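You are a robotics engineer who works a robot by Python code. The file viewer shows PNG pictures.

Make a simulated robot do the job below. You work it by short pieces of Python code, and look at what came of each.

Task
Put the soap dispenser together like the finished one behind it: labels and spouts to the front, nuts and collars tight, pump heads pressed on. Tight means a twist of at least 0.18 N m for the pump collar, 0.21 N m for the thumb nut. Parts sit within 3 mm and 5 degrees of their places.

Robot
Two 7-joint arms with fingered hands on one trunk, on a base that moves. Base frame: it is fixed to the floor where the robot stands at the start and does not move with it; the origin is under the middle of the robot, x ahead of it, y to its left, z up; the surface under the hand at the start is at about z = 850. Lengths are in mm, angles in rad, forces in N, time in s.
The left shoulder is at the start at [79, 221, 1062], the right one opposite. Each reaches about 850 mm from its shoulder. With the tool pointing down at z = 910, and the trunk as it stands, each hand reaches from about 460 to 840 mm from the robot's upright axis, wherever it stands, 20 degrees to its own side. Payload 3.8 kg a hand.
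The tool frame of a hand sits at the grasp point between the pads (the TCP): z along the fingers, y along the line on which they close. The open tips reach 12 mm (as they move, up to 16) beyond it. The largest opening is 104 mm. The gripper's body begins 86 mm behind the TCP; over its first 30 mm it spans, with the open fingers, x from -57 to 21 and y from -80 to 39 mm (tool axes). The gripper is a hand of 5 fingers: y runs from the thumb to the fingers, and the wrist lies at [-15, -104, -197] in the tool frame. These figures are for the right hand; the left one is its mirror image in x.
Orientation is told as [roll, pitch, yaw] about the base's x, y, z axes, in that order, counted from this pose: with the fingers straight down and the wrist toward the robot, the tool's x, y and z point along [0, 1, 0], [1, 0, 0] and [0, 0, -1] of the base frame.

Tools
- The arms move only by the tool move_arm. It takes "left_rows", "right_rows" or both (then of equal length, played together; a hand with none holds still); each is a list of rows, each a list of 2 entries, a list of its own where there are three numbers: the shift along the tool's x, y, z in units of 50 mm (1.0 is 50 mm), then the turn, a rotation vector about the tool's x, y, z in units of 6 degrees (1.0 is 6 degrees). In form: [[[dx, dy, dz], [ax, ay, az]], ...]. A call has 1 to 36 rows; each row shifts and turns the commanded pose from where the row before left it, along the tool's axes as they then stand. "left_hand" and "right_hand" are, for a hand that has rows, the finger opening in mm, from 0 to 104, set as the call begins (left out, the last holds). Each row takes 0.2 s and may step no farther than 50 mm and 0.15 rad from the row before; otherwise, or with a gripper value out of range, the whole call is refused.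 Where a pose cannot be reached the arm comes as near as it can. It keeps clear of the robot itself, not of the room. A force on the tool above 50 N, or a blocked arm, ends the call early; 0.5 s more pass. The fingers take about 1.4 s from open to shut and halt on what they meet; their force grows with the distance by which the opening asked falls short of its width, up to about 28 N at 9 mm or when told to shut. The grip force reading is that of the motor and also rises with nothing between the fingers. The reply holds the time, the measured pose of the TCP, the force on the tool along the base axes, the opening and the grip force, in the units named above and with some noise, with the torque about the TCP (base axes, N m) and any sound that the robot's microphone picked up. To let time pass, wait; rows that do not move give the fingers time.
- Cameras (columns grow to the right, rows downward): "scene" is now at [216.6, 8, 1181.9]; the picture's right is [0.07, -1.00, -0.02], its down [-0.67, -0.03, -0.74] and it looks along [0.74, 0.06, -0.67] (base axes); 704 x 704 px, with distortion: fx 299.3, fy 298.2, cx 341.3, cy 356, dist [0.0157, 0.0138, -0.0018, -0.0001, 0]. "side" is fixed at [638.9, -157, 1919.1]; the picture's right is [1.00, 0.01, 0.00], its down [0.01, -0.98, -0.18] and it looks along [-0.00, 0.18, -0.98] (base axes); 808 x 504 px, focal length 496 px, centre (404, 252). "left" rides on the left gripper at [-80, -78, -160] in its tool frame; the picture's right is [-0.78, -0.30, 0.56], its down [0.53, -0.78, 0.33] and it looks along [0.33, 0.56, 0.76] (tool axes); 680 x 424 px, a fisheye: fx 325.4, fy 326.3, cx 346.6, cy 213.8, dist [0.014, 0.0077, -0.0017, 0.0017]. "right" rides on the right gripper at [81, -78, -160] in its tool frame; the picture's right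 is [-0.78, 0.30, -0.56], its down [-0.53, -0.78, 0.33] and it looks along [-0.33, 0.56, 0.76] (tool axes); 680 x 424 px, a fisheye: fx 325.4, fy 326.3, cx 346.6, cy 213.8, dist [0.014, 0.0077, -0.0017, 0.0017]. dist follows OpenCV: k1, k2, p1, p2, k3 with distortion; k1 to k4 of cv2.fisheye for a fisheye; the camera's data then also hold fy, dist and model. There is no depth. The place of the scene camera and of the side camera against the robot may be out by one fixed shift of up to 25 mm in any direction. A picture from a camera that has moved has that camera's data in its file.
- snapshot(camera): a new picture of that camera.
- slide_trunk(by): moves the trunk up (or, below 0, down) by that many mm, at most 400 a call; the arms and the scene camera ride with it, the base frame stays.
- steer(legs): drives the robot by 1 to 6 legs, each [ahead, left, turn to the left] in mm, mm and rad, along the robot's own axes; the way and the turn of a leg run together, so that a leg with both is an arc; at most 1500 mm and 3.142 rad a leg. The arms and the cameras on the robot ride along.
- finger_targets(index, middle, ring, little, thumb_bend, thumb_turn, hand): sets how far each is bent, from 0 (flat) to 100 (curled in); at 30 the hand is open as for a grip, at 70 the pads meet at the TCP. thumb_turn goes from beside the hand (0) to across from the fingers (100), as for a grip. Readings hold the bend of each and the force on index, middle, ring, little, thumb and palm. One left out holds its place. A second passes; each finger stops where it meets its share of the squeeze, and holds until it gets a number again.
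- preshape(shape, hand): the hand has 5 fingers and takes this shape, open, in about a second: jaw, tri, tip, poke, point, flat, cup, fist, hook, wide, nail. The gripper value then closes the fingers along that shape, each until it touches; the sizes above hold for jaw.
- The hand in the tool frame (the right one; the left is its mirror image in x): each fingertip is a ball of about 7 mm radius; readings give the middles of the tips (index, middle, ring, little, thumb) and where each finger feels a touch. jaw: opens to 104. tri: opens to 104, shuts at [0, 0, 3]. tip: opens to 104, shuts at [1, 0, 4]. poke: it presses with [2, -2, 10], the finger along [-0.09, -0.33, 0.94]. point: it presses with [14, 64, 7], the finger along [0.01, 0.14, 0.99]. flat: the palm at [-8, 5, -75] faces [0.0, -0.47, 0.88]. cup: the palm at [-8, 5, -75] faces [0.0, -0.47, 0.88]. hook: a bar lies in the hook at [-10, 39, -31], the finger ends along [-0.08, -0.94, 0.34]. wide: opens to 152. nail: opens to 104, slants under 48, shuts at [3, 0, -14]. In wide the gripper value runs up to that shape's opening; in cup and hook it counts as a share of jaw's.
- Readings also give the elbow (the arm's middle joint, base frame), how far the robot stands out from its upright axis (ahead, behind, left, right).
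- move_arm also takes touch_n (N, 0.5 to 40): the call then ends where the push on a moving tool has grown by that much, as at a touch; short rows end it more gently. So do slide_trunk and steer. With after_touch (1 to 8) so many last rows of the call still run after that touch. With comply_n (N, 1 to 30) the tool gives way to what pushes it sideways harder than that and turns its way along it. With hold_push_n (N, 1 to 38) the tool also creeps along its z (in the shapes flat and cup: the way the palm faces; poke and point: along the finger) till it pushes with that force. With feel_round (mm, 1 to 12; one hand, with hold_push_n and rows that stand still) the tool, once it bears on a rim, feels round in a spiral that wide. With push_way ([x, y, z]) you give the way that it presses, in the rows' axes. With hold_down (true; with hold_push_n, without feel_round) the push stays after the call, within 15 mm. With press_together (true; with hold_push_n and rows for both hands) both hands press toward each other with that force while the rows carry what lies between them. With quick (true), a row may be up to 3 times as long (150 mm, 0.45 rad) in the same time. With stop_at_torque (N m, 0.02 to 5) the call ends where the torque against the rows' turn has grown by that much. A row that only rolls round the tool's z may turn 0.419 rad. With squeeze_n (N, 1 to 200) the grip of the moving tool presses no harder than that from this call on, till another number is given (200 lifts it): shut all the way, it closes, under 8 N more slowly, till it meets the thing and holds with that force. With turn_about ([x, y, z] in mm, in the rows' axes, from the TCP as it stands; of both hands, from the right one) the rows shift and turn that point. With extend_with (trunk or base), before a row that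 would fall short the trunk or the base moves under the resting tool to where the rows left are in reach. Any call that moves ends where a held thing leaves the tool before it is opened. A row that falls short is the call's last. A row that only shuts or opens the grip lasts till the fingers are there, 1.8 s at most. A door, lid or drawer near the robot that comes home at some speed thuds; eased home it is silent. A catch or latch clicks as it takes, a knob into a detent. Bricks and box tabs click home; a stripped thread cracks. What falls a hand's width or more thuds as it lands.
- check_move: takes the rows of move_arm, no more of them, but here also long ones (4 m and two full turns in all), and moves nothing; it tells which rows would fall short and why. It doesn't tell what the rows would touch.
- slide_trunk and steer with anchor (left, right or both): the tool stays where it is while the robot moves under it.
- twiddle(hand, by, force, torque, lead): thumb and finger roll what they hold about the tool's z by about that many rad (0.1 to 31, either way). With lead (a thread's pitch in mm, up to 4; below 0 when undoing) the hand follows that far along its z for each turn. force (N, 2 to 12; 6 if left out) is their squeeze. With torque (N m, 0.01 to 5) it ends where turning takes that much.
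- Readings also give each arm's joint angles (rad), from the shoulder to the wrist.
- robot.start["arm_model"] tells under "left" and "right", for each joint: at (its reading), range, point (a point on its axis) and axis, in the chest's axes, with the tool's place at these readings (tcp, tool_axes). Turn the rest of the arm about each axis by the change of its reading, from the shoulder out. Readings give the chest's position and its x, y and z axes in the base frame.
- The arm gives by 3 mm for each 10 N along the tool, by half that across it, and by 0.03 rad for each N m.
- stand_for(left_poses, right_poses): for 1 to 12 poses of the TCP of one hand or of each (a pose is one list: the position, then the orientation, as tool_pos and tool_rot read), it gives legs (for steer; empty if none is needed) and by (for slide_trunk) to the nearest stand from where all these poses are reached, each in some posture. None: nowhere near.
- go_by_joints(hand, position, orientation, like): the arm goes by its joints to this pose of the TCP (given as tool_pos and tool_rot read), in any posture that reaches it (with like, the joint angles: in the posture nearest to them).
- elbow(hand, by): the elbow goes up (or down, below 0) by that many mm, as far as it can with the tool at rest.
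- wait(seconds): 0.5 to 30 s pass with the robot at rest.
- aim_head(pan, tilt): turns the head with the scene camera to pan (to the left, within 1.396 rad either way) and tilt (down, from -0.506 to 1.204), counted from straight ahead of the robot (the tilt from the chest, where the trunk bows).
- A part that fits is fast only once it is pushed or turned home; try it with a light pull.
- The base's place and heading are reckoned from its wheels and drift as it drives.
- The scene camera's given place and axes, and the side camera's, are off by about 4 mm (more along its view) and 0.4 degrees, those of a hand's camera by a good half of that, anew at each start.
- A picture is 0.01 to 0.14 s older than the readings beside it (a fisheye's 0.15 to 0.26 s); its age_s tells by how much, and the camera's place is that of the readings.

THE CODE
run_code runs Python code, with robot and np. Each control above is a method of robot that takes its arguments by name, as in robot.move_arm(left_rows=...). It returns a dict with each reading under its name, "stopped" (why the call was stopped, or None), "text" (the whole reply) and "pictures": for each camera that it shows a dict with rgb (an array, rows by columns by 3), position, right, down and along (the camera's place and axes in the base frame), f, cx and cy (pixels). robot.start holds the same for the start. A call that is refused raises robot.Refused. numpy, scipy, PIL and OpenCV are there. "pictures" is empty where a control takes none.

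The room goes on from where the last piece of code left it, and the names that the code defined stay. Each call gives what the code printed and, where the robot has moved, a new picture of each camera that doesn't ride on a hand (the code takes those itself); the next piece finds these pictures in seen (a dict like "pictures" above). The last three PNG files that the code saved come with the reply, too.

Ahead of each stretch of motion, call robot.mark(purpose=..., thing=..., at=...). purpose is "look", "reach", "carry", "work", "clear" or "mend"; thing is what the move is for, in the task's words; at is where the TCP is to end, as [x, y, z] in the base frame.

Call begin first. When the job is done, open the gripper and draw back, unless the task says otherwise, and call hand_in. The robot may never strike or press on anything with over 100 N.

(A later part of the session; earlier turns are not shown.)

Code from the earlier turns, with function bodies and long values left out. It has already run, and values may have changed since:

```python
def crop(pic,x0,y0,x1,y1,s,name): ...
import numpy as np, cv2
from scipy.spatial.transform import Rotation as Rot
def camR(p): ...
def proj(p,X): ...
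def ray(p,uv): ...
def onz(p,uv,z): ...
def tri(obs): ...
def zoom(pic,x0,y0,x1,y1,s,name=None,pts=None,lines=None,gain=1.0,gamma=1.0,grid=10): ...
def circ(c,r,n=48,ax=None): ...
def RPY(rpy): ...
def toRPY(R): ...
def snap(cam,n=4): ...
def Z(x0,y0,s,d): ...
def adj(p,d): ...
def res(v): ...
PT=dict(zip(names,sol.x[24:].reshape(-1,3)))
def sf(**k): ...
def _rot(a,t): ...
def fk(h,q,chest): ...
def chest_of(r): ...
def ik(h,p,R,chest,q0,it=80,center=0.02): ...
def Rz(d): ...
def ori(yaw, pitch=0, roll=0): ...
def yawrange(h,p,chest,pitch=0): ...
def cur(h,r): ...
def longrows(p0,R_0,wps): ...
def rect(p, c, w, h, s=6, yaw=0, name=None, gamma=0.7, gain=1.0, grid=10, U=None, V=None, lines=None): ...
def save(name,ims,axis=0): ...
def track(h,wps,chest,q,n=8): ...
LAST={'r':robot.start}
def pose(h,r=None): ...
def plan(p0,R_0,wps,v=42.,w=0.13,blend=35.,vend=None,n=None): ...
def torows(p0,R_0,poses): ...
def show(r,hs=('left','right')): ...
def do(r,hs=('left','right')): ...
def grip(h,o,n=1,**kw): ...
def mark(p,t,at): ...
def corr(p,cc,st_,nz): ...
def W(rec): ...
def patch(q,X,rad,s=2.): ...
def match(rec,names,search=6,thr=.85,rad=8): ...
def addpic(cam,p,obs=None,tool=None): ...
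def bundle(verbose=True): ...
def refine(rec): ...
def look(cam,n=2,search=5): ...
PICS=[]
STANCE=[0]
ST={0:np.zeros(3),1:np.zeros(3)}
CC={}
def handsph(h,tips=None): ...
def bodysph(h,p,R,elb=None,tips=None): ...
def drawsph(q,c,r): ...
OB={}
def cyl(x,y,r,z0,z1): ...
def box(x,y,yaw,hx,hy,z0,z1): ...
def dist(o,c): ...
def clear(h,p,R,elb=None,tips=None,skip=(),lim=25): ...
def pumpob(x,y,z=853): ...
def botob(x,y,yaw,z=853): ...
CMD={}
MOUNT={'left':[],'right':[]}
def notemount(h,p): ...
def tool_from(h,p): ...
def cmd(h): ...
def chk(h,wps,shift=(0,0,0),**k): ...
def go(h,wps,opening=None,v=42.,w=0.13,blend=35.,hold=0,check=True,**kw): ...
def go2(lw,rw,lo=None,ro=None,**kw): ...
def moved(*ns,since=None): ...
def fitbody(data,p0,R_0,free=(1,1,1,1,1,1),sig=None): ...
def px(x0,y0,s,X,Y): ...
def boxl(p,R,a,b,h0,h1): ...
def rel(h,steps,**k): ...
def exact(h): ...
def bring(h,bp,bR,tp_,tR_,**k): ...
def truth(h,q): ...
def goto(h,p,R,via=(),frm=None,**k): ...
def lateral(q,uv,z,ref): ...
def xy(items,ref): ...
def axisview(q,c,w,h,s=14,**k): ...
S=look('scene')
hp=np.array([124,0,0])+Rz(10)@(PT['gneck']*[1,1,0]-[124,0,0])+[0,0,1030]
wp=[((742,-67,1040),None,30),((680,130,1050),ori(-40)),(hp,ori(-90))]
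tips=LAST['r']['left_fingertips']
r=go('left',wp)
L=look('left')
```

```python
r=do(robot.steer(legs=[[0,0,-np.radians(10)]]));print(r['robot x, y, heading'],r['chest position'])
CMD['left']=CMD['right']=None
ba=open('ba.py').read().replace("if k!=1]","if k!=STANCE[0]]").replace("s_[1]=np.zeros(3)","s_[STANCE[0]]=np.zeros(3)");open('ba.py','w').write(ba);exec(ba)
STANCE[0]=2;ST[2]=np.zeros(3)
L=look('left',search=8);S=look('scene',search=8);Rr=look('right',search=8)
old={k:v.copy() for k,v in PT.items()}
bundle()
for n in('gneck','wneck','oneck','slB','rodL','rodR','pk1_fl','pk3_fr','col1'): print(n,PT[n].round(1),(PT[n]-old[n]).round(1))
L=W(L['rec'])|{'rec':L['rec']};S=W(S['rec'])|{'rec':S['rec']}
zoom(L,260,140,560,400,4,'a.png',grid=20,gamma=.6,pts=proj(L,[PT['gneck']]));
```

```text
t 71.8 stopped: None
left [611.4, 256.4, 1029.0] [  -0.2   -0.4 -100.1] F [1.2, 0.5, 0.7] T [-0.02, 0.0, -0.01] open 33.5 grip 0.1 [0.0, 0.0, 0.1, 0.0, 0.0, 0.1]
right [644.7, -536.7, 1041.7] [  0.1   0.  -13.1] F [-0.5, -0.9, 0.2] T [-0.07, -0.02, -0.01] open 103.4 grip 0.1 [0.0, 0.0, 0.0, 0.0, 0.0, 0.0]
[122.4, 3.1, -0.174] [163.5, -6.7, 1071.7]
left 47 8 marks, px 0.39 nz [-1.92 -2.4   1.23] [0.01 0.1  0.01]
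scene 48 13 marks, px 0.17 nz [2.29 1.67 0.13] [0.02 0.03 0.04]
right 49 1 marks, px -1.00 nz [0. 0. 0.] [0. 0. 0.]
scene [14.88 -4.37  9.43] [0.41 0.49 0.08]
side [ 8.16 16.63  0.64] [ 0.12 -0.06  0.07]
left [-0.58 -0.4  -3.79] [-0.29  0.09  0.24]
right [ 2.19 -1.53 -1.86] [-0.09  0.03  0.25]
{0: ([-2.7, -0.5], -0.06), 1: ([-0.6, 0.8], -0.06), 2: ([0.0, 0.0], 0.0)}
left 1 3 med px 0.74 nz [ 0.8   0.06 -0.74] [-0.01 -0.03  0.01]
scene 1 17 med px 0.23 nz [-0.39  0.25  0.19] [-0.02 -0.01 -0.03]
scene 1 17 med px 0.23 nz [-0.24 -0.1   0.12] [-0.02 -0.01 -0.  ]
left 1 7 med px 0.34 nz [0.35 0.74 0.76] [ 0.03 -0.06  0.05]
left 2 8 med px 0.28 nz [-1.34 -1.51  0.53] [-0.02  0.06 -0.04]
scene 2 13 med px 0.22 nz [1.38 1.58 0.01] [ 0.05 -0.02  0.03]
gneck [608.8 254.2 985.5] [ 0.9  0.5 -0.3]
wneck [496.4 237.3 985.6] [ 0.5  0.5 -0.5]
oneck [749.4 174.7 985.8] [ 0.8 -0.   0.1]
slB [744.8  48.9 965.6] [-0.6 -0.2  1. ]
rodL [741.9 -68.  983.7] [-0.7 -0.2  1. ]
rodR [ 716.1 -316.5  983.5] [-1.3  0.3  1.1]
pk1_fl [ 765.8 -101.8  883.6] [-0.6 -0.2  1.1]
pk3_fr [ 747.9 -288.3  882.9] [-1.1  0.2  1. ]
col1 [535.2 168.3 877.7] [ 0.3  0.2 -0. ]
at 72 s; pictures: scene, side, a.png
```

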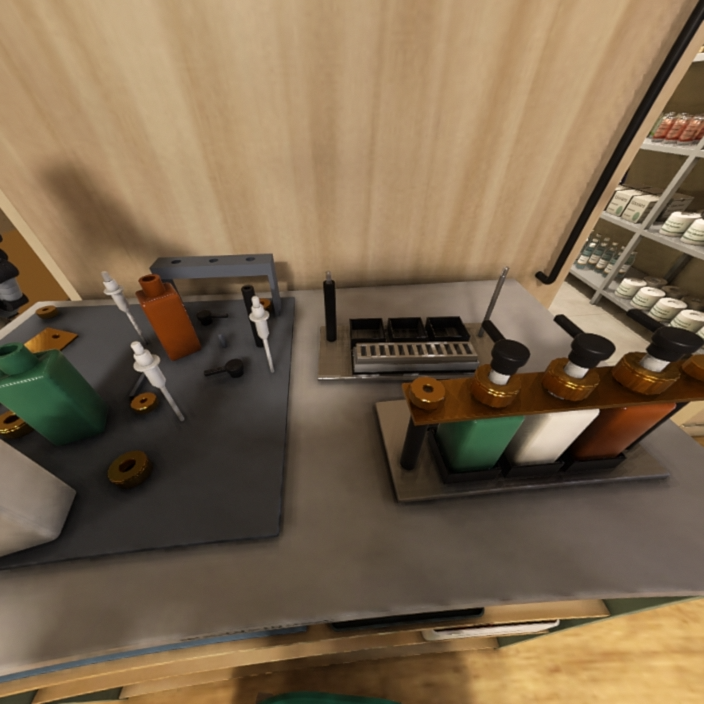

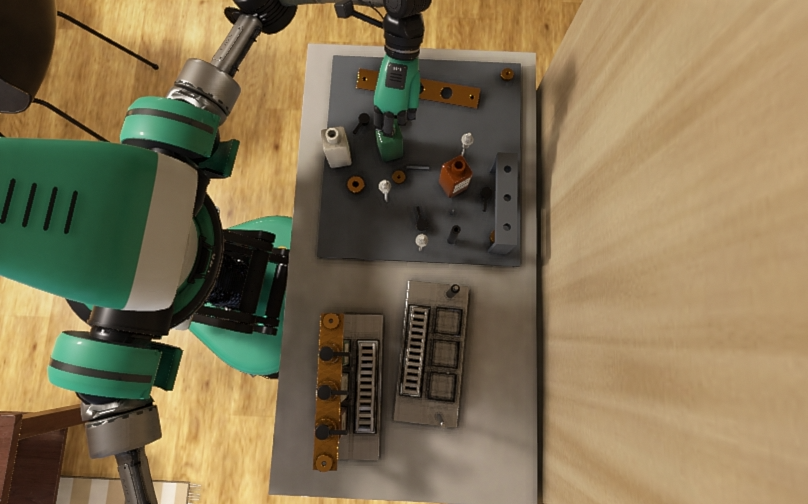

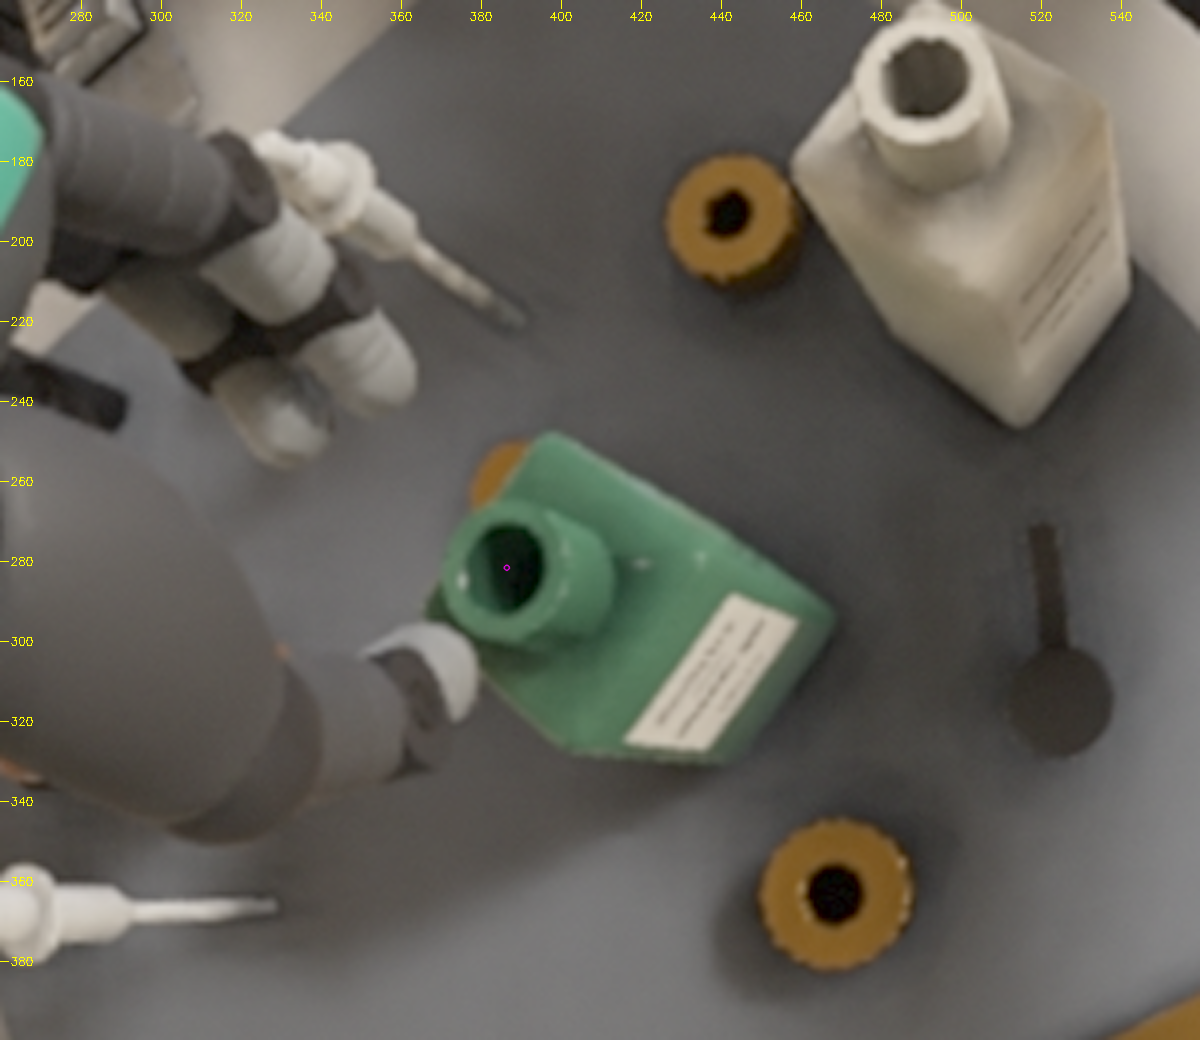

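```python
SH=np.array([8.5,-15.5,0]);HEAD=[-10.]
def addpic(cam,p,obs=None,tool=None):
    if cam=='scene': p=dict(p);p['position']=p['position']+SH-Rz(HEAD[0])@SH
    rec=dict(cam=cam,p=p,st=STANCE[0],nz=np.zeros(6),obs=dict(obs or {}),man=set(obs or {}),tool=tool);PICS.append(rec);return rec
PICS[48]['p']['position']=PICS[48]['p']['position']+SH-Rz(-10)@SH
m=Z(260,140,4,dict(gneck=(505,570),wneck=(926,77),col1=(729,212),col2=(835,895),head2=(1061,700),lab_tl=(623,741),lab_tr=(735,594),lab_br=(800,619),lab_bl=(707,751)))
PICS[47]['obs'].update(m);PICS[47]['man']=set(m)
PICS[24]['obs'].update(Z(520,0,6,dict(lab_tl=(497,497),lab_tr=(757,291),lab_br=(690,652),lab_bl=(461,831))))
# thin out near-duplicate scene pictures to keep the adjustment light
for i in(12,14,19,22,28,31,33,38,39,41,43): PICS[i]['obs']={}
bundle()
G=PT['gneck']
for k in('tl','tr','br','bl'): print(k,PT['lab_'+k],PT['lab_'+k]-G)
d=PT['lab_tl']+PT['lab_bl']-PT['lab_tr']-PT['lab_br'];gyaw=np.degrees(np.arctan2(d[1],d[0]))+90;print('label normal',gyaw)
for k in('tl','tr','br','bl'): print(Rz(-gyaw)@(PT['lab_'+k]-G))
for n in('gneck','wneck','oneck','slB','rodL','rodR','pk1_fl','pk3_fr'): print(n,PT[n].round(1))
L=W(PICS[47])|{'rec':PICS[47]}
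save('a.png',[rect(L,G*[1,1,0]+[0,0,960],70,70,8,gyaw,gamma=.7),rect(W(PICS[5]),G*[1,1,0]+[0,0,960],70,70,8,gyaw,gamma=.7)],1)
```

```text
scene [14.88 -4.42  9.59] [0.34 0.46 0.08]
side [10.31 15.57  1.38] [ 0.11 -0.1   0.02]
left [-0.15 -0.11 -3.55] [-0.31  0.06  0.25]
right [ 1.95 -1.69 -1.62] [-0.13  0.    0.21]
{0: ([-1.0, 0.0], -0.04), 1: ([0.9, 1.1], -0.02), 2: ([0.0, 0.0], 0.0)}
left 1 3 med px 0.18 nz [ 0.5  -0.13 -0.28] [-0.01 -0.02  0.  ]
left 1 3 med px 0.67 nz [ 0.79 -0.02 -0.69] [-0.02 -0.03  0.01]
scene 1 17 med px 0.32 nz [-0.16 -0.14  0.14] [-0.03 -0.01 -0.01]
left 1 7 med px 0.39 nz [0.38 0.57 0.58] [ 0.03 -0.04  0.05]
left 2 13 med px 0.33 nz [-0.46 -1.14  0.62] [ 0.01  0.03 -0.03]
scene 2 13 med px 0.18 nz [0.44 1.2  0.15] [0.03 0.01 0.03]
tl [620.78 282.85 947.  ] [ 10.68  27.75 -38.08]
tr [586.55 272.59 946.5 ] [-23.55  17.5  -38.58]
br [585.52 272.17 894.28] [-24.57  17.07 -90.8 ]
bl [621.   283.39 897.63] [ 10.9   28.29 -87.46]
label normal 107.12814693271471
[ 23.38 -18.38 -38.08]
[ 23.65  17.35 -38.58]
[ 23.55  18.46 -90.8 ]
[ 23.83 -18.75 -87.46]
gneck [610.1 255.1 985.1]
wneck [497.5 237.9 985.5]
oneck [750.4 175.7 985.6]
slB [746.   49.9 965.2]
rodL [743.5 -66.9 983.1]
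rodR [ 717.9 -315.5  983. ]
pk1_fl [ 767.2 -100.6  883.1]
pk3_fr [ 749.4 -287.3  882.4]
at 72 s; pictures: a.png
```

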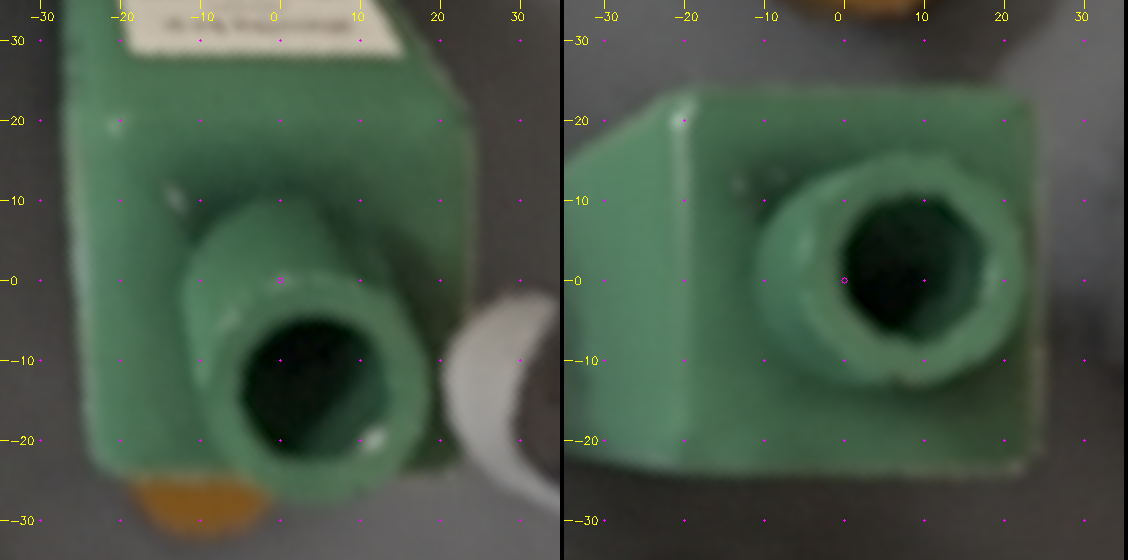

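```python
sB=PT['slB'].copy();mark('reach','sleeve',sB-[0,0,4])
r=do(robot.preshape(shape='tri',hand='right'),('right',));print(r['right_fingertips'])
tipsR=[[8.5,25,4],[-9,25,4],[-25,-7,-56],[-37,-8,-62],[0,-25,3]]
for y in(-20,-10,0): print(y,clear('right',sB-[0,0,5],ori(y),None,tipsR))
rw=[((690,-330,1065),ori(-13)),((742,10,1050),ori(-14)),(sB+[0,0,25],None,20)]
print([c for c in (clear('right',p,R,None,tipsR,lim=15) for p,R in plan(*cmd('right'),rw)) if c])
T=truth('left',L);pc,Rc=cmd('left');print(T[0],pc)
gl_=G+[0,0,-6]+(pc-T[0])
lw=[(gl_+[0,0,28],None),(gl_,None,8)]
print(clear('left',G+[0,0,-6],ori(-100),None,[[-8,28,4],[9,28,4],[25,-7,-56],[37,-8,-62],[0,-28,3]]))
r=go2(lw,rw,lo=42,ro=35)
L=look('left');Rr=look('right')
save('a.png',[zoom(L,280,180,480,360,3.4,grid=20,gamma=.6,pts=proj(L,[G])),zoom(Rr,220,180,420,360,3.4,grid=20,gamma=.6,pts=proj(Rr,[sB]))],1)
print(truth('left',L)[0],truth('right',Rr)[0])
```

```text
t 72.7 stopped: None
right [644.9, -537.1, 1041.5] [  0.1   0.  -13.1] F [-0.2, -1.1, -0.2] T [0.03, 0.02, 0.01] open 102.0 grip 0.0 [0.0, 0.1, 0.0, 0.0, 0.0, 0.1]
[[8.1, 58.4, 2.5], [-9.7, 60.1, 4.0], [-25.0, -7.6, -51.2], [-37.1, -7.8, -56.4], [-0.4, -59.5, 1.6]]
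-20 {'slB': (9.7, 41)}
-10 {'pump2': (23.2, 39), 'slB': (9.6, 41)}
0 {'pump2': (17.8, 39), 'slB': (9.4, 41)}
[]
[ 611.17  255.69 1028.25] [ 611.18  256.21 1028.56]
{'green': (4.1, 26)}
t 77.7 stopped: None
left [608.2, 255.9, 978.8] [  -0.1   -0.4 -100. ] F [-0.3, -0.1, -0.9] T [0.01, 0.01, 0.0] open 40.7 grip 0.2 [0.0, 0.0, 0.0, 0.1, 0.0, 0.0]
right [747.3, 50.5, 989.6] [  0.1   0.1 -14. ] F [0.8, 0.5, -0.8] T [-0.02, 0.0, 0.0] open 34.5 grip 0.1 [0.0, 0.0, 0.0, 0.1, 0.0, 0.0]
left joints allow a turn about the tool's z of: [0.698, -2.443] | right joints allow a turn about the tool's z of: [0.349, -0.873]
exact [608.89 255.08 978.83] [  -0.13   -0.42 -100.01] elbow [352.4, 473.6, 1068.4]
exact [746.61  50.61 990.12] [  0.08   0.08 -14.07] elbow [442.5, -200.3, 1139.8]
left 50 5 marks, px 0.67 nz [1.52 1.82 0.18] [ 0.05  0.06 -0.02]
right 51 7 marks, px 0.74 nz [ 1.15  2.71 -1.78] [ 0.07 -0.03  0.01]
[610.91 256.17 978.9 ] [747.18  53.66 988.76]
at 78 s; pictures: scene, side, a.png
```

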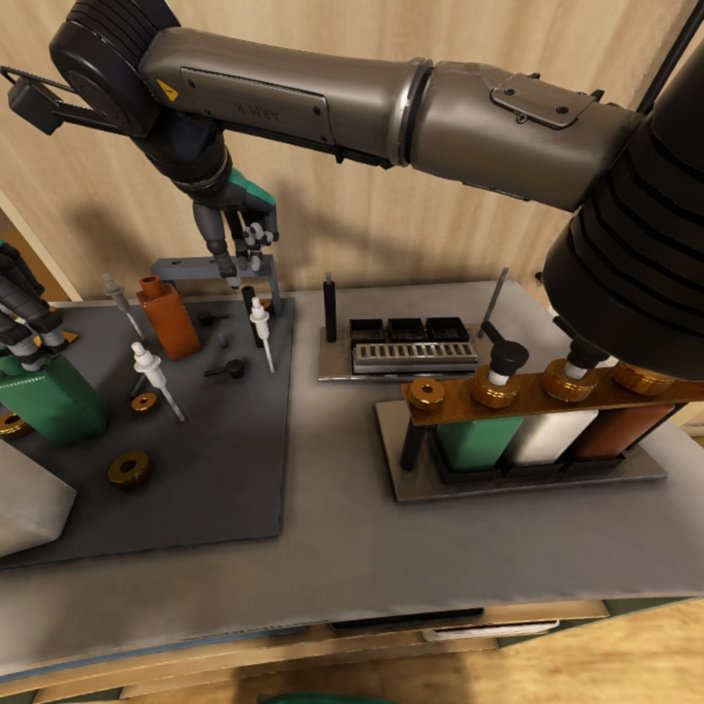

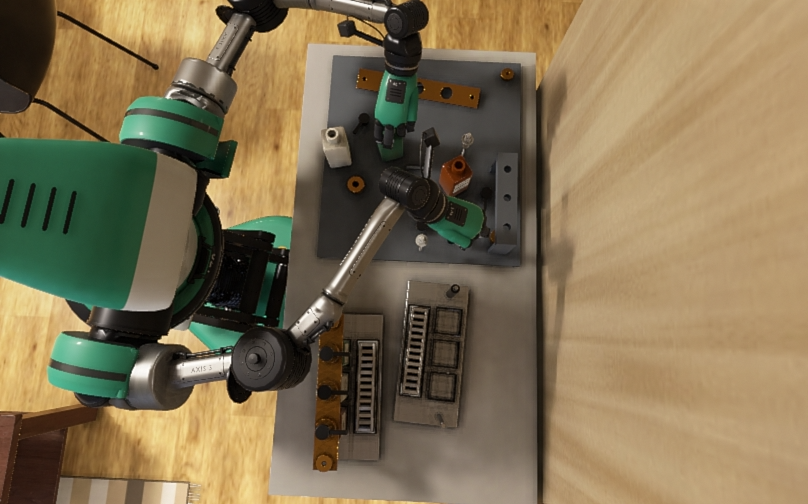

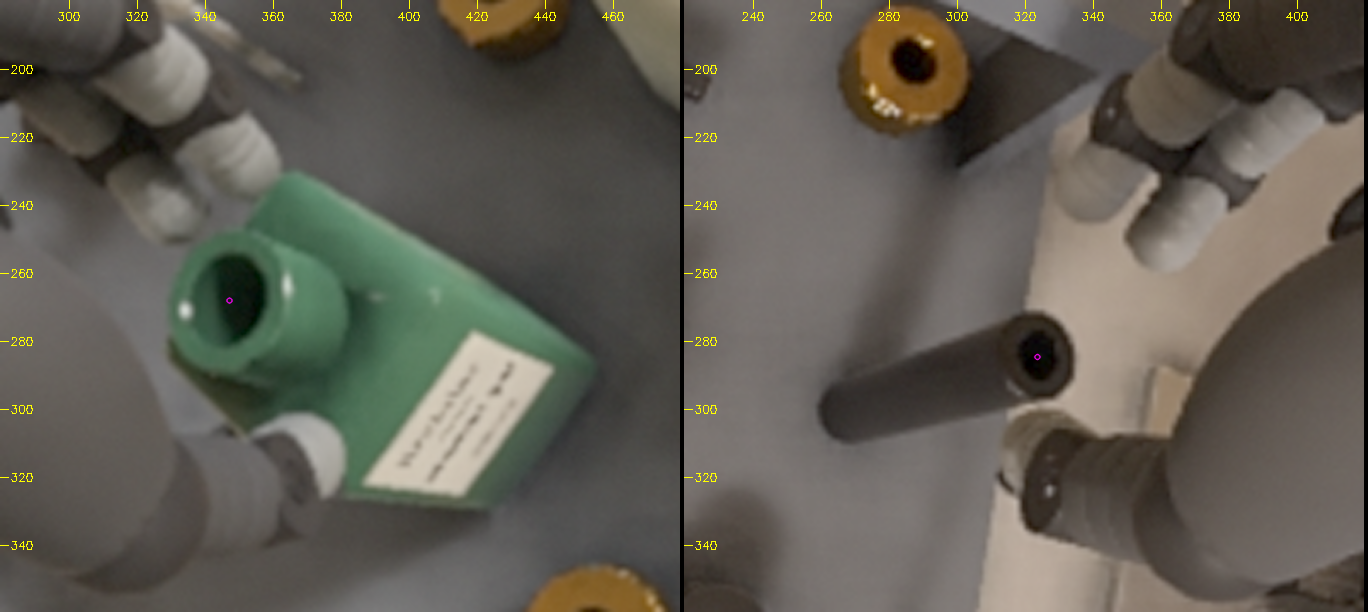

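```python
def toolcam(h):
    """the hand camera in its tool's frame"""
    m=np.mean(MOUNT[h],0);Rm=Rot.from_rotvec(m[3:]).as_matrix();q=dict(PICS[2 if h=='left' else 3]['p']);q['position']=m[:3];q['right'],q['down'],q['along']=Rm.T
    return corr(q,CC[h],np.zeros(3),np.zeros(6))
ims=[]
for h,q,x0 in(('left',L,295),('right',Rr,300)):
    tc=toolcam(h);tc['rgb']=q['rgb'];tp_=np.array(LAST['r'][h+'_fingertips'])[[0,1,4]];print(h,tc['position'],tp_,proj(tc,tp_),len(MOUNT[h]))
    ims.append(zoom(tc,x0,200,x0+100,340,7,grid=10,gamma=.6,lines=drawsph(tc,tp_,[7,7,7])))
save('a.png',ims,1)
```

```text
left [ -81.35  -78.58 -161.34] [[ -9.2  28.5   3.9]
 [  9.   27.9   4.2]
 [  0.6 -29.3   2.6]] [[353.31 228.1 ]
 [332.43 243.26]
 [369.88 317.23]] 36
right [  79.92  -76.8  -162.15] [[  9.1  24.    3.3]
 [ -8.8  23.7   4.4]
 [  1.6 -25.7   2.7]] [[335.24 236.29]
 [355.81 251.  ]
 [319.31 313.21]] 4
at 78 s; pictures: a.png
```

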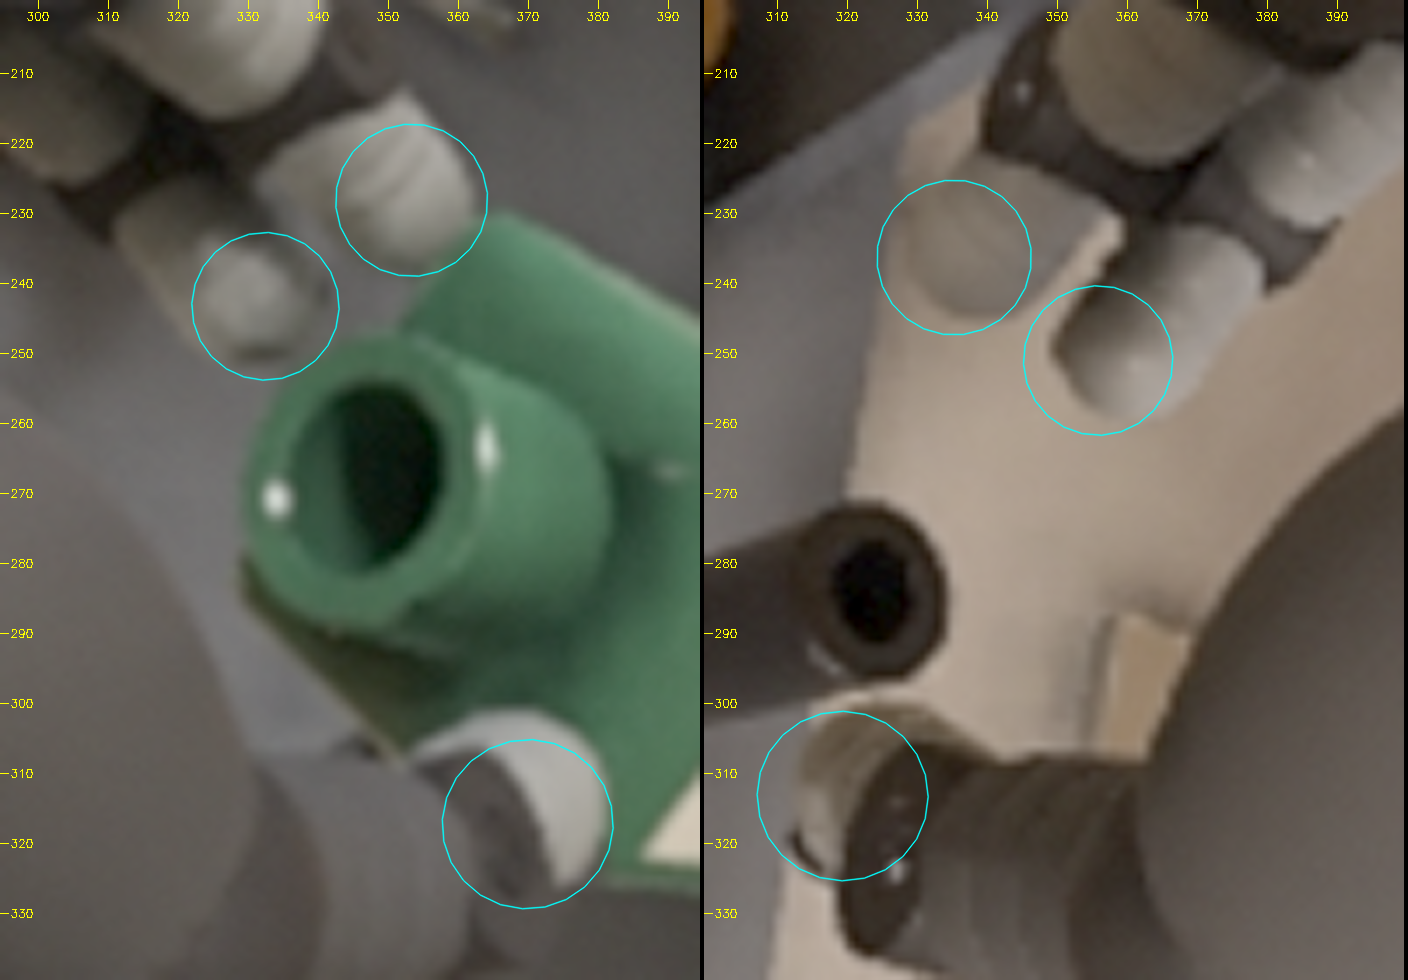

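```python
TIPPX={'left':proj(toolcam('left'),[0,0,3.5])[0]+[-.8,-2.5],'right':proj(toolcam('right'),[0,0,3.5])[0]+[2.5,-2.]}
def toolcam(h,cc=None):
    m=np.mean(MOUNT[h],0);Rm=Rot.from_rotvec(m[3:]).as_matrix();q=dict(PICS[2 if h=='left' else 3]['p']);q['position']=m[:3];q['right'],q['down'],q['along']=Rm.T
    return corr(q,CC[h] if cc is None else cc,np.zeros(3),np.zeros(6))
ba=open('ba.py').read().replace("        return np.concatenate(out)\n    v0","        for k in('left','right'): out.append((proj(toolcam(k,cc[k]),[0,0,3.5])[0]-TIPPX[k])/.7)\n        return np.concatenate(out)\n    v0").replace("    from scipy.optimize._numdiff","    M[-4:-2,12:18]=1;M[-2:,18:24]=1\n    from scipy.optimize._numdiff")
open('ba.py','w').write(ba);ap=addpic;exec(ba);addpic=ap
m={'slB':tuple(px(300,200,7,875-704,592)),'col3':tuple(px(220,180,3.4,912-684,60))};PICS[51]['obs'].update(m);PICS[51]['man']=set(m)
m={'gneck':tuple(px(295,200,7,362,477))};PICS[50]['obs'].update(m);PICS[50]['man']=set(m)
bundle()
for n in('gneck','slB','rodL','rodR','col3'): print(n,PT[n].round(1))
def rew(q): return W(q['rec'])|{'rec':q['rec']}
def intool(h,q,uv,z):
    """where a pixel at map height z lies in the tool frame, and in the map"""
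    X=onz(rew(q),uv,z);T=truth(h,q);return T[1].T@(X-T[0]),X
print(intool('left',L,PICS[50]['obs']['gneck'],PT['gneck'][2]),intool('right',Rr,PICS[51]['obs']['slB'],PT['slB'][2]))
```

```text
scene [14.31 -3.96  9.45] [0.35 0.48 0.12]
side [ 7.74 16.18  2.09] [ 0.12 -0.01  0.08]
left [ 0.11  0.83 -3.67] [-0.25  0.06  0.29]
right [ 0.28 -0.62 -1.93] [-0.09  0.07  0.32]
{0: ([-1.1, -0.8], -0.03), 1: ([0.4, 0.1], -0.02), 2: ([0.0, 0.0], 0.0)}
scene 1 17 med px 0.31 nz [-0.07 -0.01  0.14] [-0.03 -0.01 -0.01]
left 1 7 med px 0.28 nz [0.29 0.36 0.48] [ 0.03 -0.04  0.05]
left 2 13 med px 0.35 nz [-1.28 -2.26  0.82] [-0.    0.05 -0.03]
scene 2 13 med px 0.18 nz [-0.03  0.45  0.15] [0.02 0.01 0.03]
left 2 5 med px 0.51 nz [0.27 0.74 0.11] [ 0.    0.02 -0.01]
right 2 8 med px 0.47 nz [ 1.04  1.15 -0.94] [ 0.01 -0.03 -0.01]
gneck [609.4 254.4 985.1]
slB [744.9  49.2 965.3]
rodL [742.1 -67.4 983.2]
rodR [ 716.2 -315.8  982.8]
col3 [846.3  56.  878.2]
(array([-0.2 ,  0.73, -6.18]), array([609.48, 254.34, 985.12])) (array([-3.47, -1.07, 24.4 ]), array([745.1 ,  48.85, 965.3 ]))
at 78 s; pictures: none, as the robot has not moved
```

```python
def toolmove(h,d,sp=8,**k):
    p,R=cmd(h);return go(h,[(p+R@np.array(d,float),None,sp)],**k)
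r=toolmove('right',(-3.2,-1.0,29),10)
r=grip('right',0,n=3,squeeze_n=10);print(r['right_fingertips'],r['right_touch'])
moved('slB');del OB['slB']
rod=PT['rodR'].copy();mark('carry','sleeve',(rod[0],rod[1],963))
pc=cmd('right')[0]
wp=[(pc+[0,0,140],None),((rod[0]+3,rod[1]+30,1106),None),((rod[0],rod[1],1090),None,12)]
r=go('right',wp,blend=25);print(r['right_fingertips'],r['right_touch'])
Rr=look('right');S=look('scene')
save('a.png',[axisview(S,rod+[0,0,40],36,140,6.5,grid=5),axisview(Rr,rod+[0,0,0],36,220,4.5,grid=10,gamma=.8,gain=1.3),zoom(Rr,200,230,370,340,5,grid=10,gamma=.6)],1)
```

```text
t 79.0 stopped: None
right [744.7, 46.1, 959.8] [  0.1   0.1 -14. ] F [-0.4, 0.0, -0.2] T [-0.01, 0.01, 0.0] open 34.5 grip 0.0 [0.0, 0.0, 0.1, 0.0, 0.1, 0.0]
right joints allow a turn about the tool's z of: [0.349, -0.873]
exact [744.08  45.94 959.38] [  0.07   0.11 -14.07] elbow [445.2, -208.9, 1130.5]
t 80.9 stopped: None
right [744.7, 46.3, 959.8] [  0.1   0.1 -14. ] F [0.5, -0.7, 0.2] T [-0.03, -0.04, -0.03] open 7.4 grip 7.2 [4.6, 2.9, 0.0, 0.1, 6.9, 0.0]
right joints allow a turn about the tool's z of: [0.349, -0.873]
[[10.1, 10.0, 4.1], [-9.2, 8.0, 4.0], [-25.2, -7.0, -59.2], [-35.3, -8.4, -65.2], [-1.4, -14.3, 2.9]] [[6.5, 7.2, 4.4], [-4.8, 4.3, 3.8], None, None, [-1.0, -9.1, 3.5]]
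t 85.2 stopped: None
right [717.0, -316.8, 1090.0] [  0.1   0.1 -14. ] F [0.6, 1.0, -1.3] T [0.0, -0.02, 0.03] open 6.4 grip 10.0 [7.2, 3.6, 0.0, 0.0, 9.3, 0.0]
right joints allow a turn about the tool's z of: [1.571, -0.524]
exact [ 716.98 -316.23 1090.36] [  0.05   0.05 -14.09] elbow [349.2, -441.9, 1148.5]
[[8.8, 9.8, 4.1], [-8.9, 7.5, 4.1], [-25.1, -4.6, -65.4], [-36.3, -4.8, -70.9], [0.3, -14.2, 2.8]] [[6.2, 5.9, 4.1], [-5.8, 4.0, 4.1], None, None, [-0.2, -8.7, 3.1]]
right 52 4 marks, px 0.45 nz [-0.21  0.35 -0.02] [0.01 0.02 0.13]
scene 53 10 marks, px 0.31 nz [0.36 0.19 0.18] [0.03 0.03 0.07]
right = [-0.6 -0.8  0. ]
right = [-0.87 -0.49  0.  ]
at 85 s; pictures: scene, side, a.png
```

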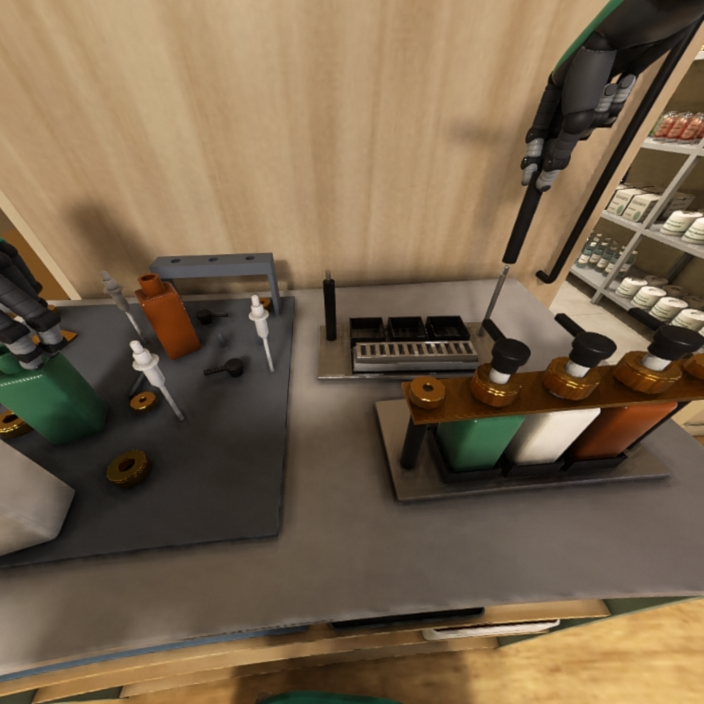

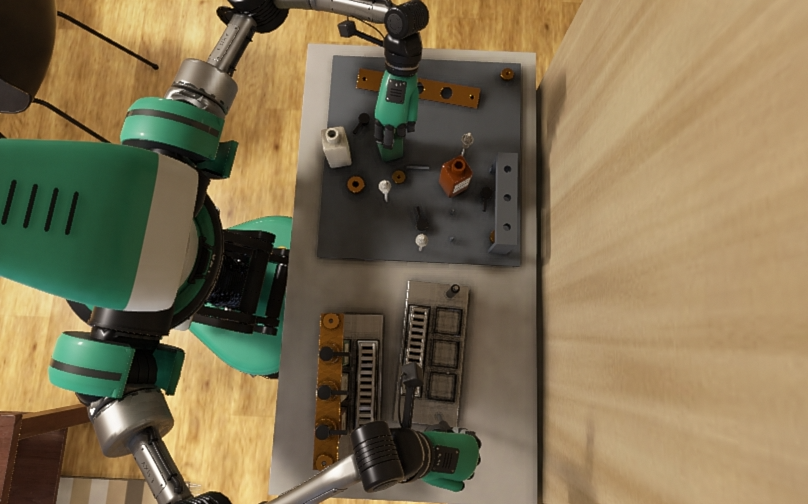

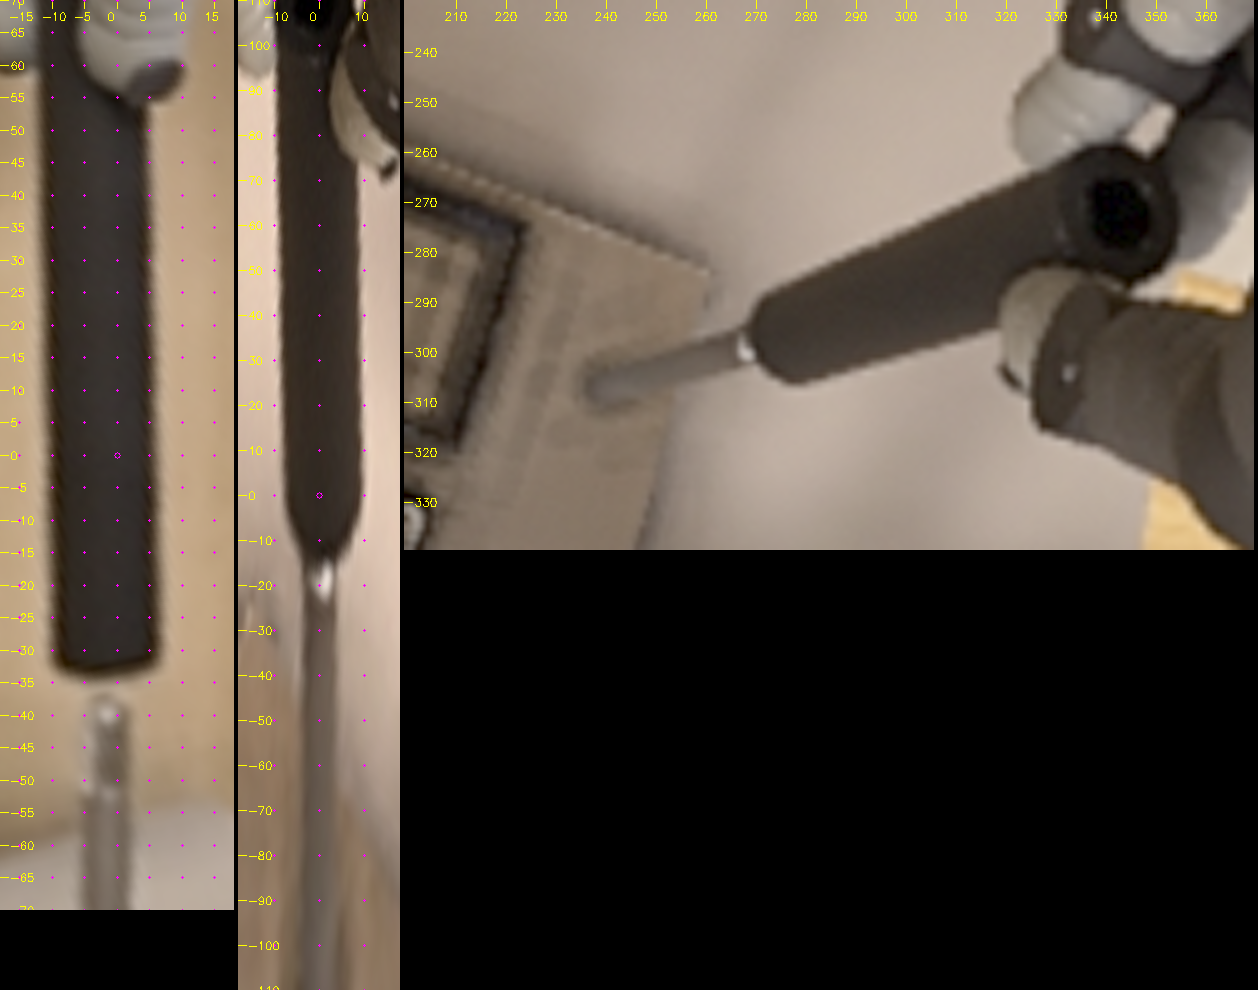

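```python
r=rel('right',[((1.0,-.6,-3),0,2.5),((1.0,-.6,-24),0,2.5),((0,-2.0,-122),0,5),((0,-2,-132),0,2)],touch_n=4,blend=1)
Rr=look('right');S=look('scene')
save('a.png',[axisview(S,rod+[0,0,-40],36,200,5,grid=10),axisview(Rr,rod+[0,0,-40],36,200,5,grid=10,gamma=.8,gain=1.3),axisview(S,rod+[0,0,-10],30,60,14,grid=5),axisview(Rr,rod+[0,0,-25],30,80,12,grid=5,gamma=.8,gain=1.3)],1)
```

```text
t 87.9 stopped: stopped in row 11 (right hand): the force on the tool changed by as much as was asked; the commanded pose now lies on the row's line, as far along as the tool got
right [714.9, -317.3, 1072.1] [  0.2   0.  -14.2] F [0.2, -0.5, 1.5] T [0.02, -0.03, 0.0] open 5.4 grip 10.3 [7.3, 2.9, 0.0, 0.0, 9.2, 0.0]
right joints allow a turn about the tool's z of: [1.571, -0.524] | stopped in row 11 (right hand): the force on the tool changed by as much as was asked; the commanded pose now lies on the row's line, as far along as the tool got
exact [ 715.   -317.5  1072.15] [  0.15   0.03 -14.14] elbow [343.0, -449.1, 1138.9]
right 54 4 marks, px 0.73 nz [0.65 0.8  0.03] [ 0.03 -0.02  0.17]
scene 55 10 marks, px 0.37 nz [0.29 0.09 0.32] [0.03 0.03 0.07]
right = [-0.6 -0.8  0. ]
right = [-0.86 -0.51  0.  ]
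right = [-0.6 -0.8  0. ]
right = [-0.86 -0.51  0.  ]
at 88 s; pictures: scene, side, a.png
```

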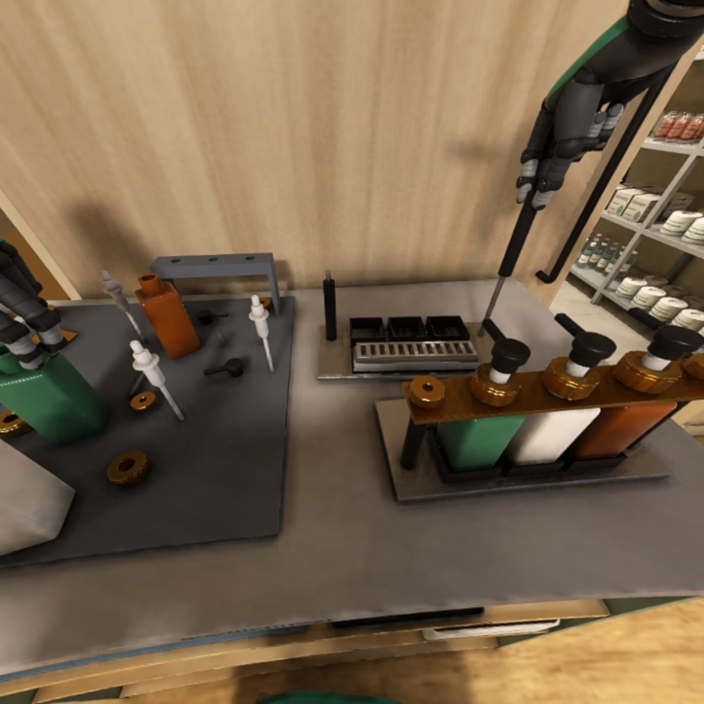

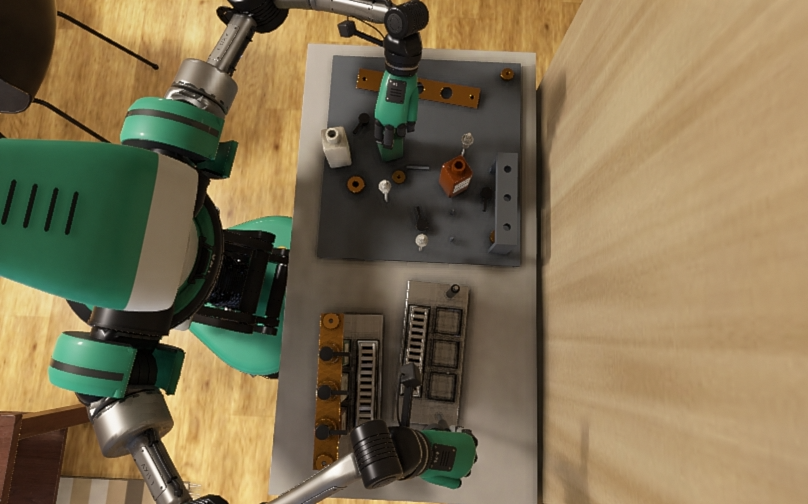

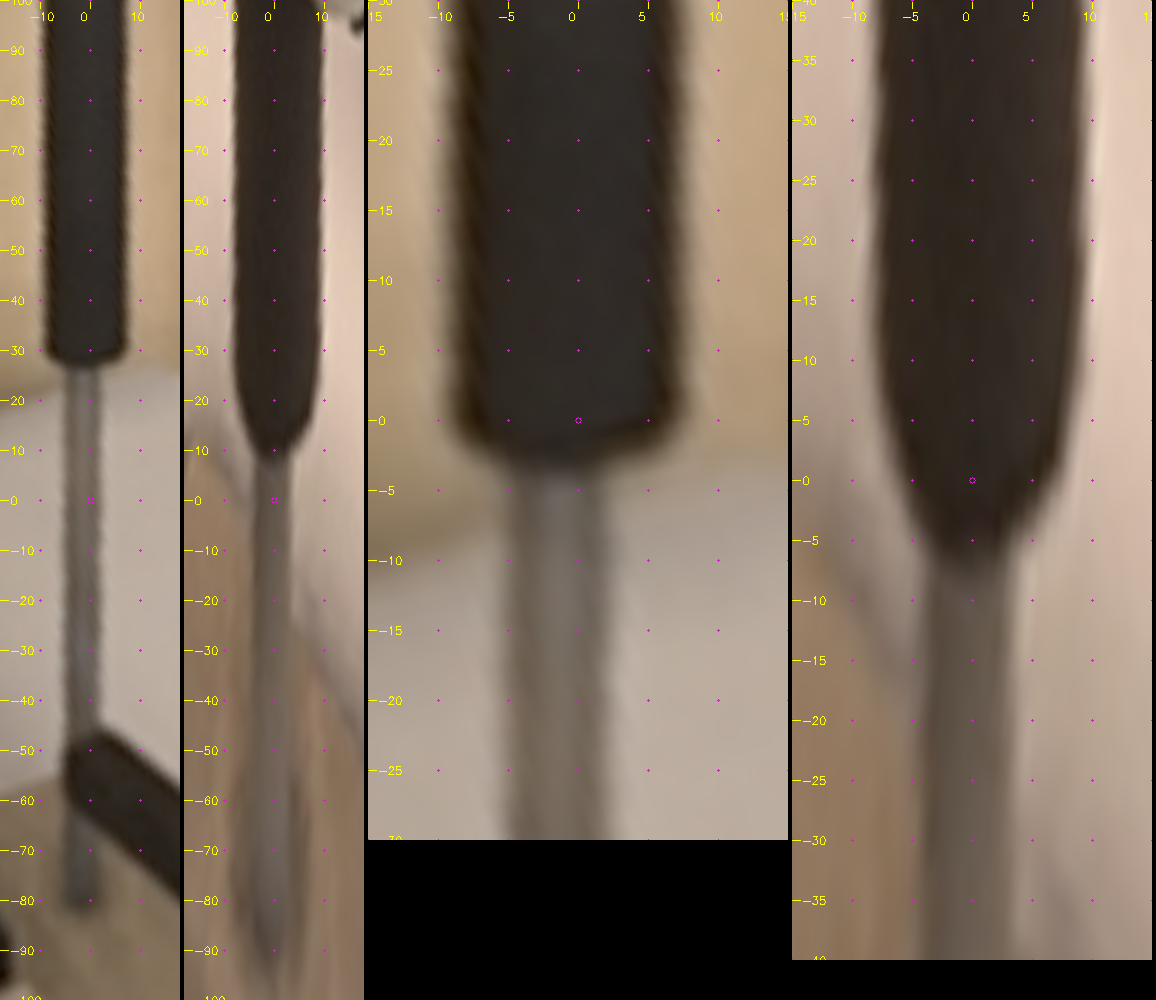

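```python
r=rel('right',[((.5,.5,.3),0,.4),((1.4,1.4,-.4),0,.4),((1.2,1.0,-6),0,2),((1.2,.8,-104),0,5),((1.2,.8,-114),0,2)],touch_n=5,blend=.2)
S=look('scene');Rr=look('right')
save('a.png',[axisview(S,rod+[0,0,-40],36,200,5,grid=10),axisview(Rr,rod+[0,0,-40],36,200,5,grid=10,gamma=.8,gain=1.3)],1)
```

```text
t 95.6 stopped: stopped in row 35 (right hand): the force on the tool changed by as much as was asked; the commanded pose now lies on the row's line, as far along as the tool got
right [716.9, -318.5, 960.8] [  0.2   0.1 -14. ] F [-0.6, -0.5, 2.2] T [0.01, 0.02, 0.0] open 6.9 grip 10.1 [7.8, 3.7, 0.0, 0.1, 9.4, 0.0]
right joints allow a turn about the tool's z of: [1.92, -0.524] | stopped in row 35 (right hand): the force on the tool changed by as much as was asked; the commanded pose now lies on the row's line, as far along as the tool got
exact [ 717.47 -318.55  960.79] [  0.17  -0.   -14.04] elbow [330.7, -470.8, 1094.9]
scene 56 10 marks, px 0.26 nz [0.46 0.51 0.39] [0.03 0.05 0.03]
right 57 2 marks, px 0.10 nz [-0.38  1.61 -0.42] [0.08 0.01 0.04]
right = [-0.6 -0.8  0. ]
right = [-0.87 -0.5   0.  ]
at 96 s; pictures: scene, side, a.png
```

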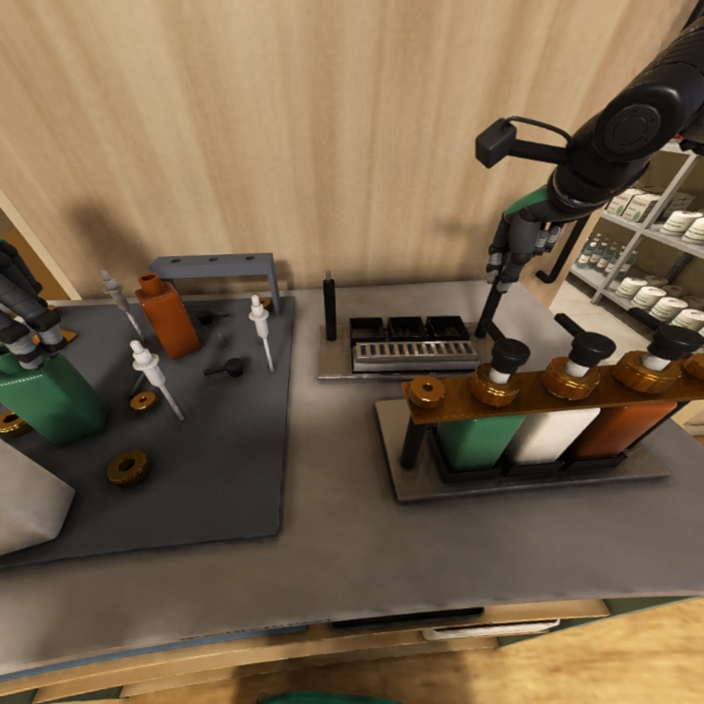

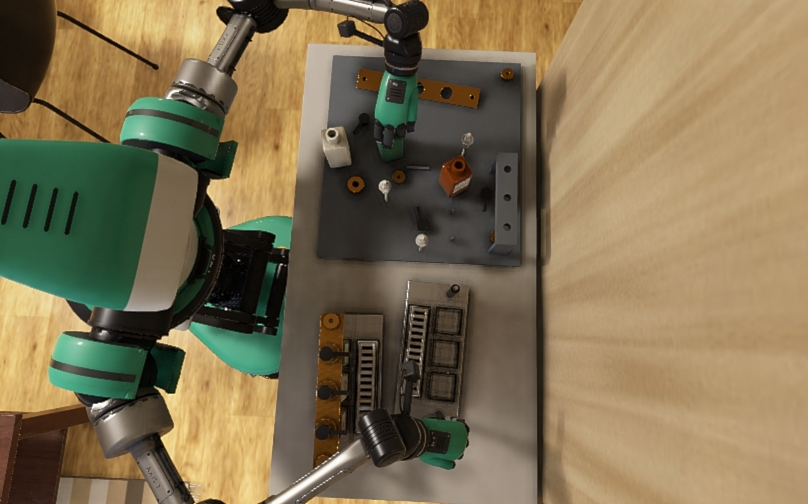

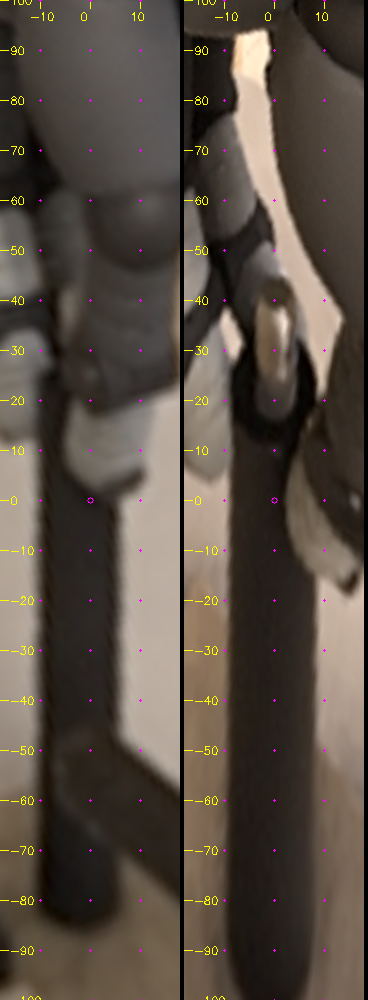

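```python
OB['rodR']=[cyl(*PT['rodR'][:2],4,850,984),cyl(*PT['rodR'][:2],8,850,971)]
def camat(h,p,R):
    tc=toolcam(h);q=dict(tc);q['position']=np.array(p,float)+R@tc['position']
    for k in('right','down','along'): q[k]=R@tc[k]
    return q
rodL=np.array([742.6,-67.4,0]);rodR=np.array([716.9,-316.5,0]);BC=(rodL+rodR)/2;BY=-5.9
pk={k:BC+Rz(BY)@[0,s*66,0] for k,s in(('L',1),('M',0),('R',-1))}
for p,R in(((700,-420,955),ori(-8,0,40)),((705,-420,965),ori(0,0,45)),((715,-425,975),ori(5,0,50))):
    q=camat('right',p,R);print(q['position'].round(),[proj(q,[pk[k]+[0,0,z] for z in(885,1020)]).round().tolist() for k in 'RML'])
    print(clear('right',p,R,(340,-520,1040),tipsR,lim=40),chk('right',[((717,-318,1020),None),((712,-390,1010),None),(p,R)]))
```

```text
[ 617. -450. 1130.] [[[186.0, 261.0], [104.0, 163.0]], [[142.0, 247.0], [62.0, 157.0]], [[107.0, 235.0], [33.0, 153.0]]]
{} every row is in reach | 
[ 627. -477. 1136.] [[[211.0, 261.0], [133.0, 168.0]], [[173.0, 243.0], [99.0, 159.0]], [[143.0, 229.0], [75.0, 153.0]]]
{} every row is in reach | 
[ 643. -503. 1140.] [[[227.0, 269.0], [148.0, 185.0]], [[193.0, 251.0], [121.0, 173.0]], [[167.0, 236.0], [101.0, 165.0]]]
{} right hand would fall short: row 11 (row 11: joint 7 at its end (1 is at the shoulder); short by 5.0 mm and 0.105 rad; another posture of the arm reaches the last pose; with extend_with the robot looks for a place from which the rows are in reach) |
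at 96 s; pictures: scene, side
```

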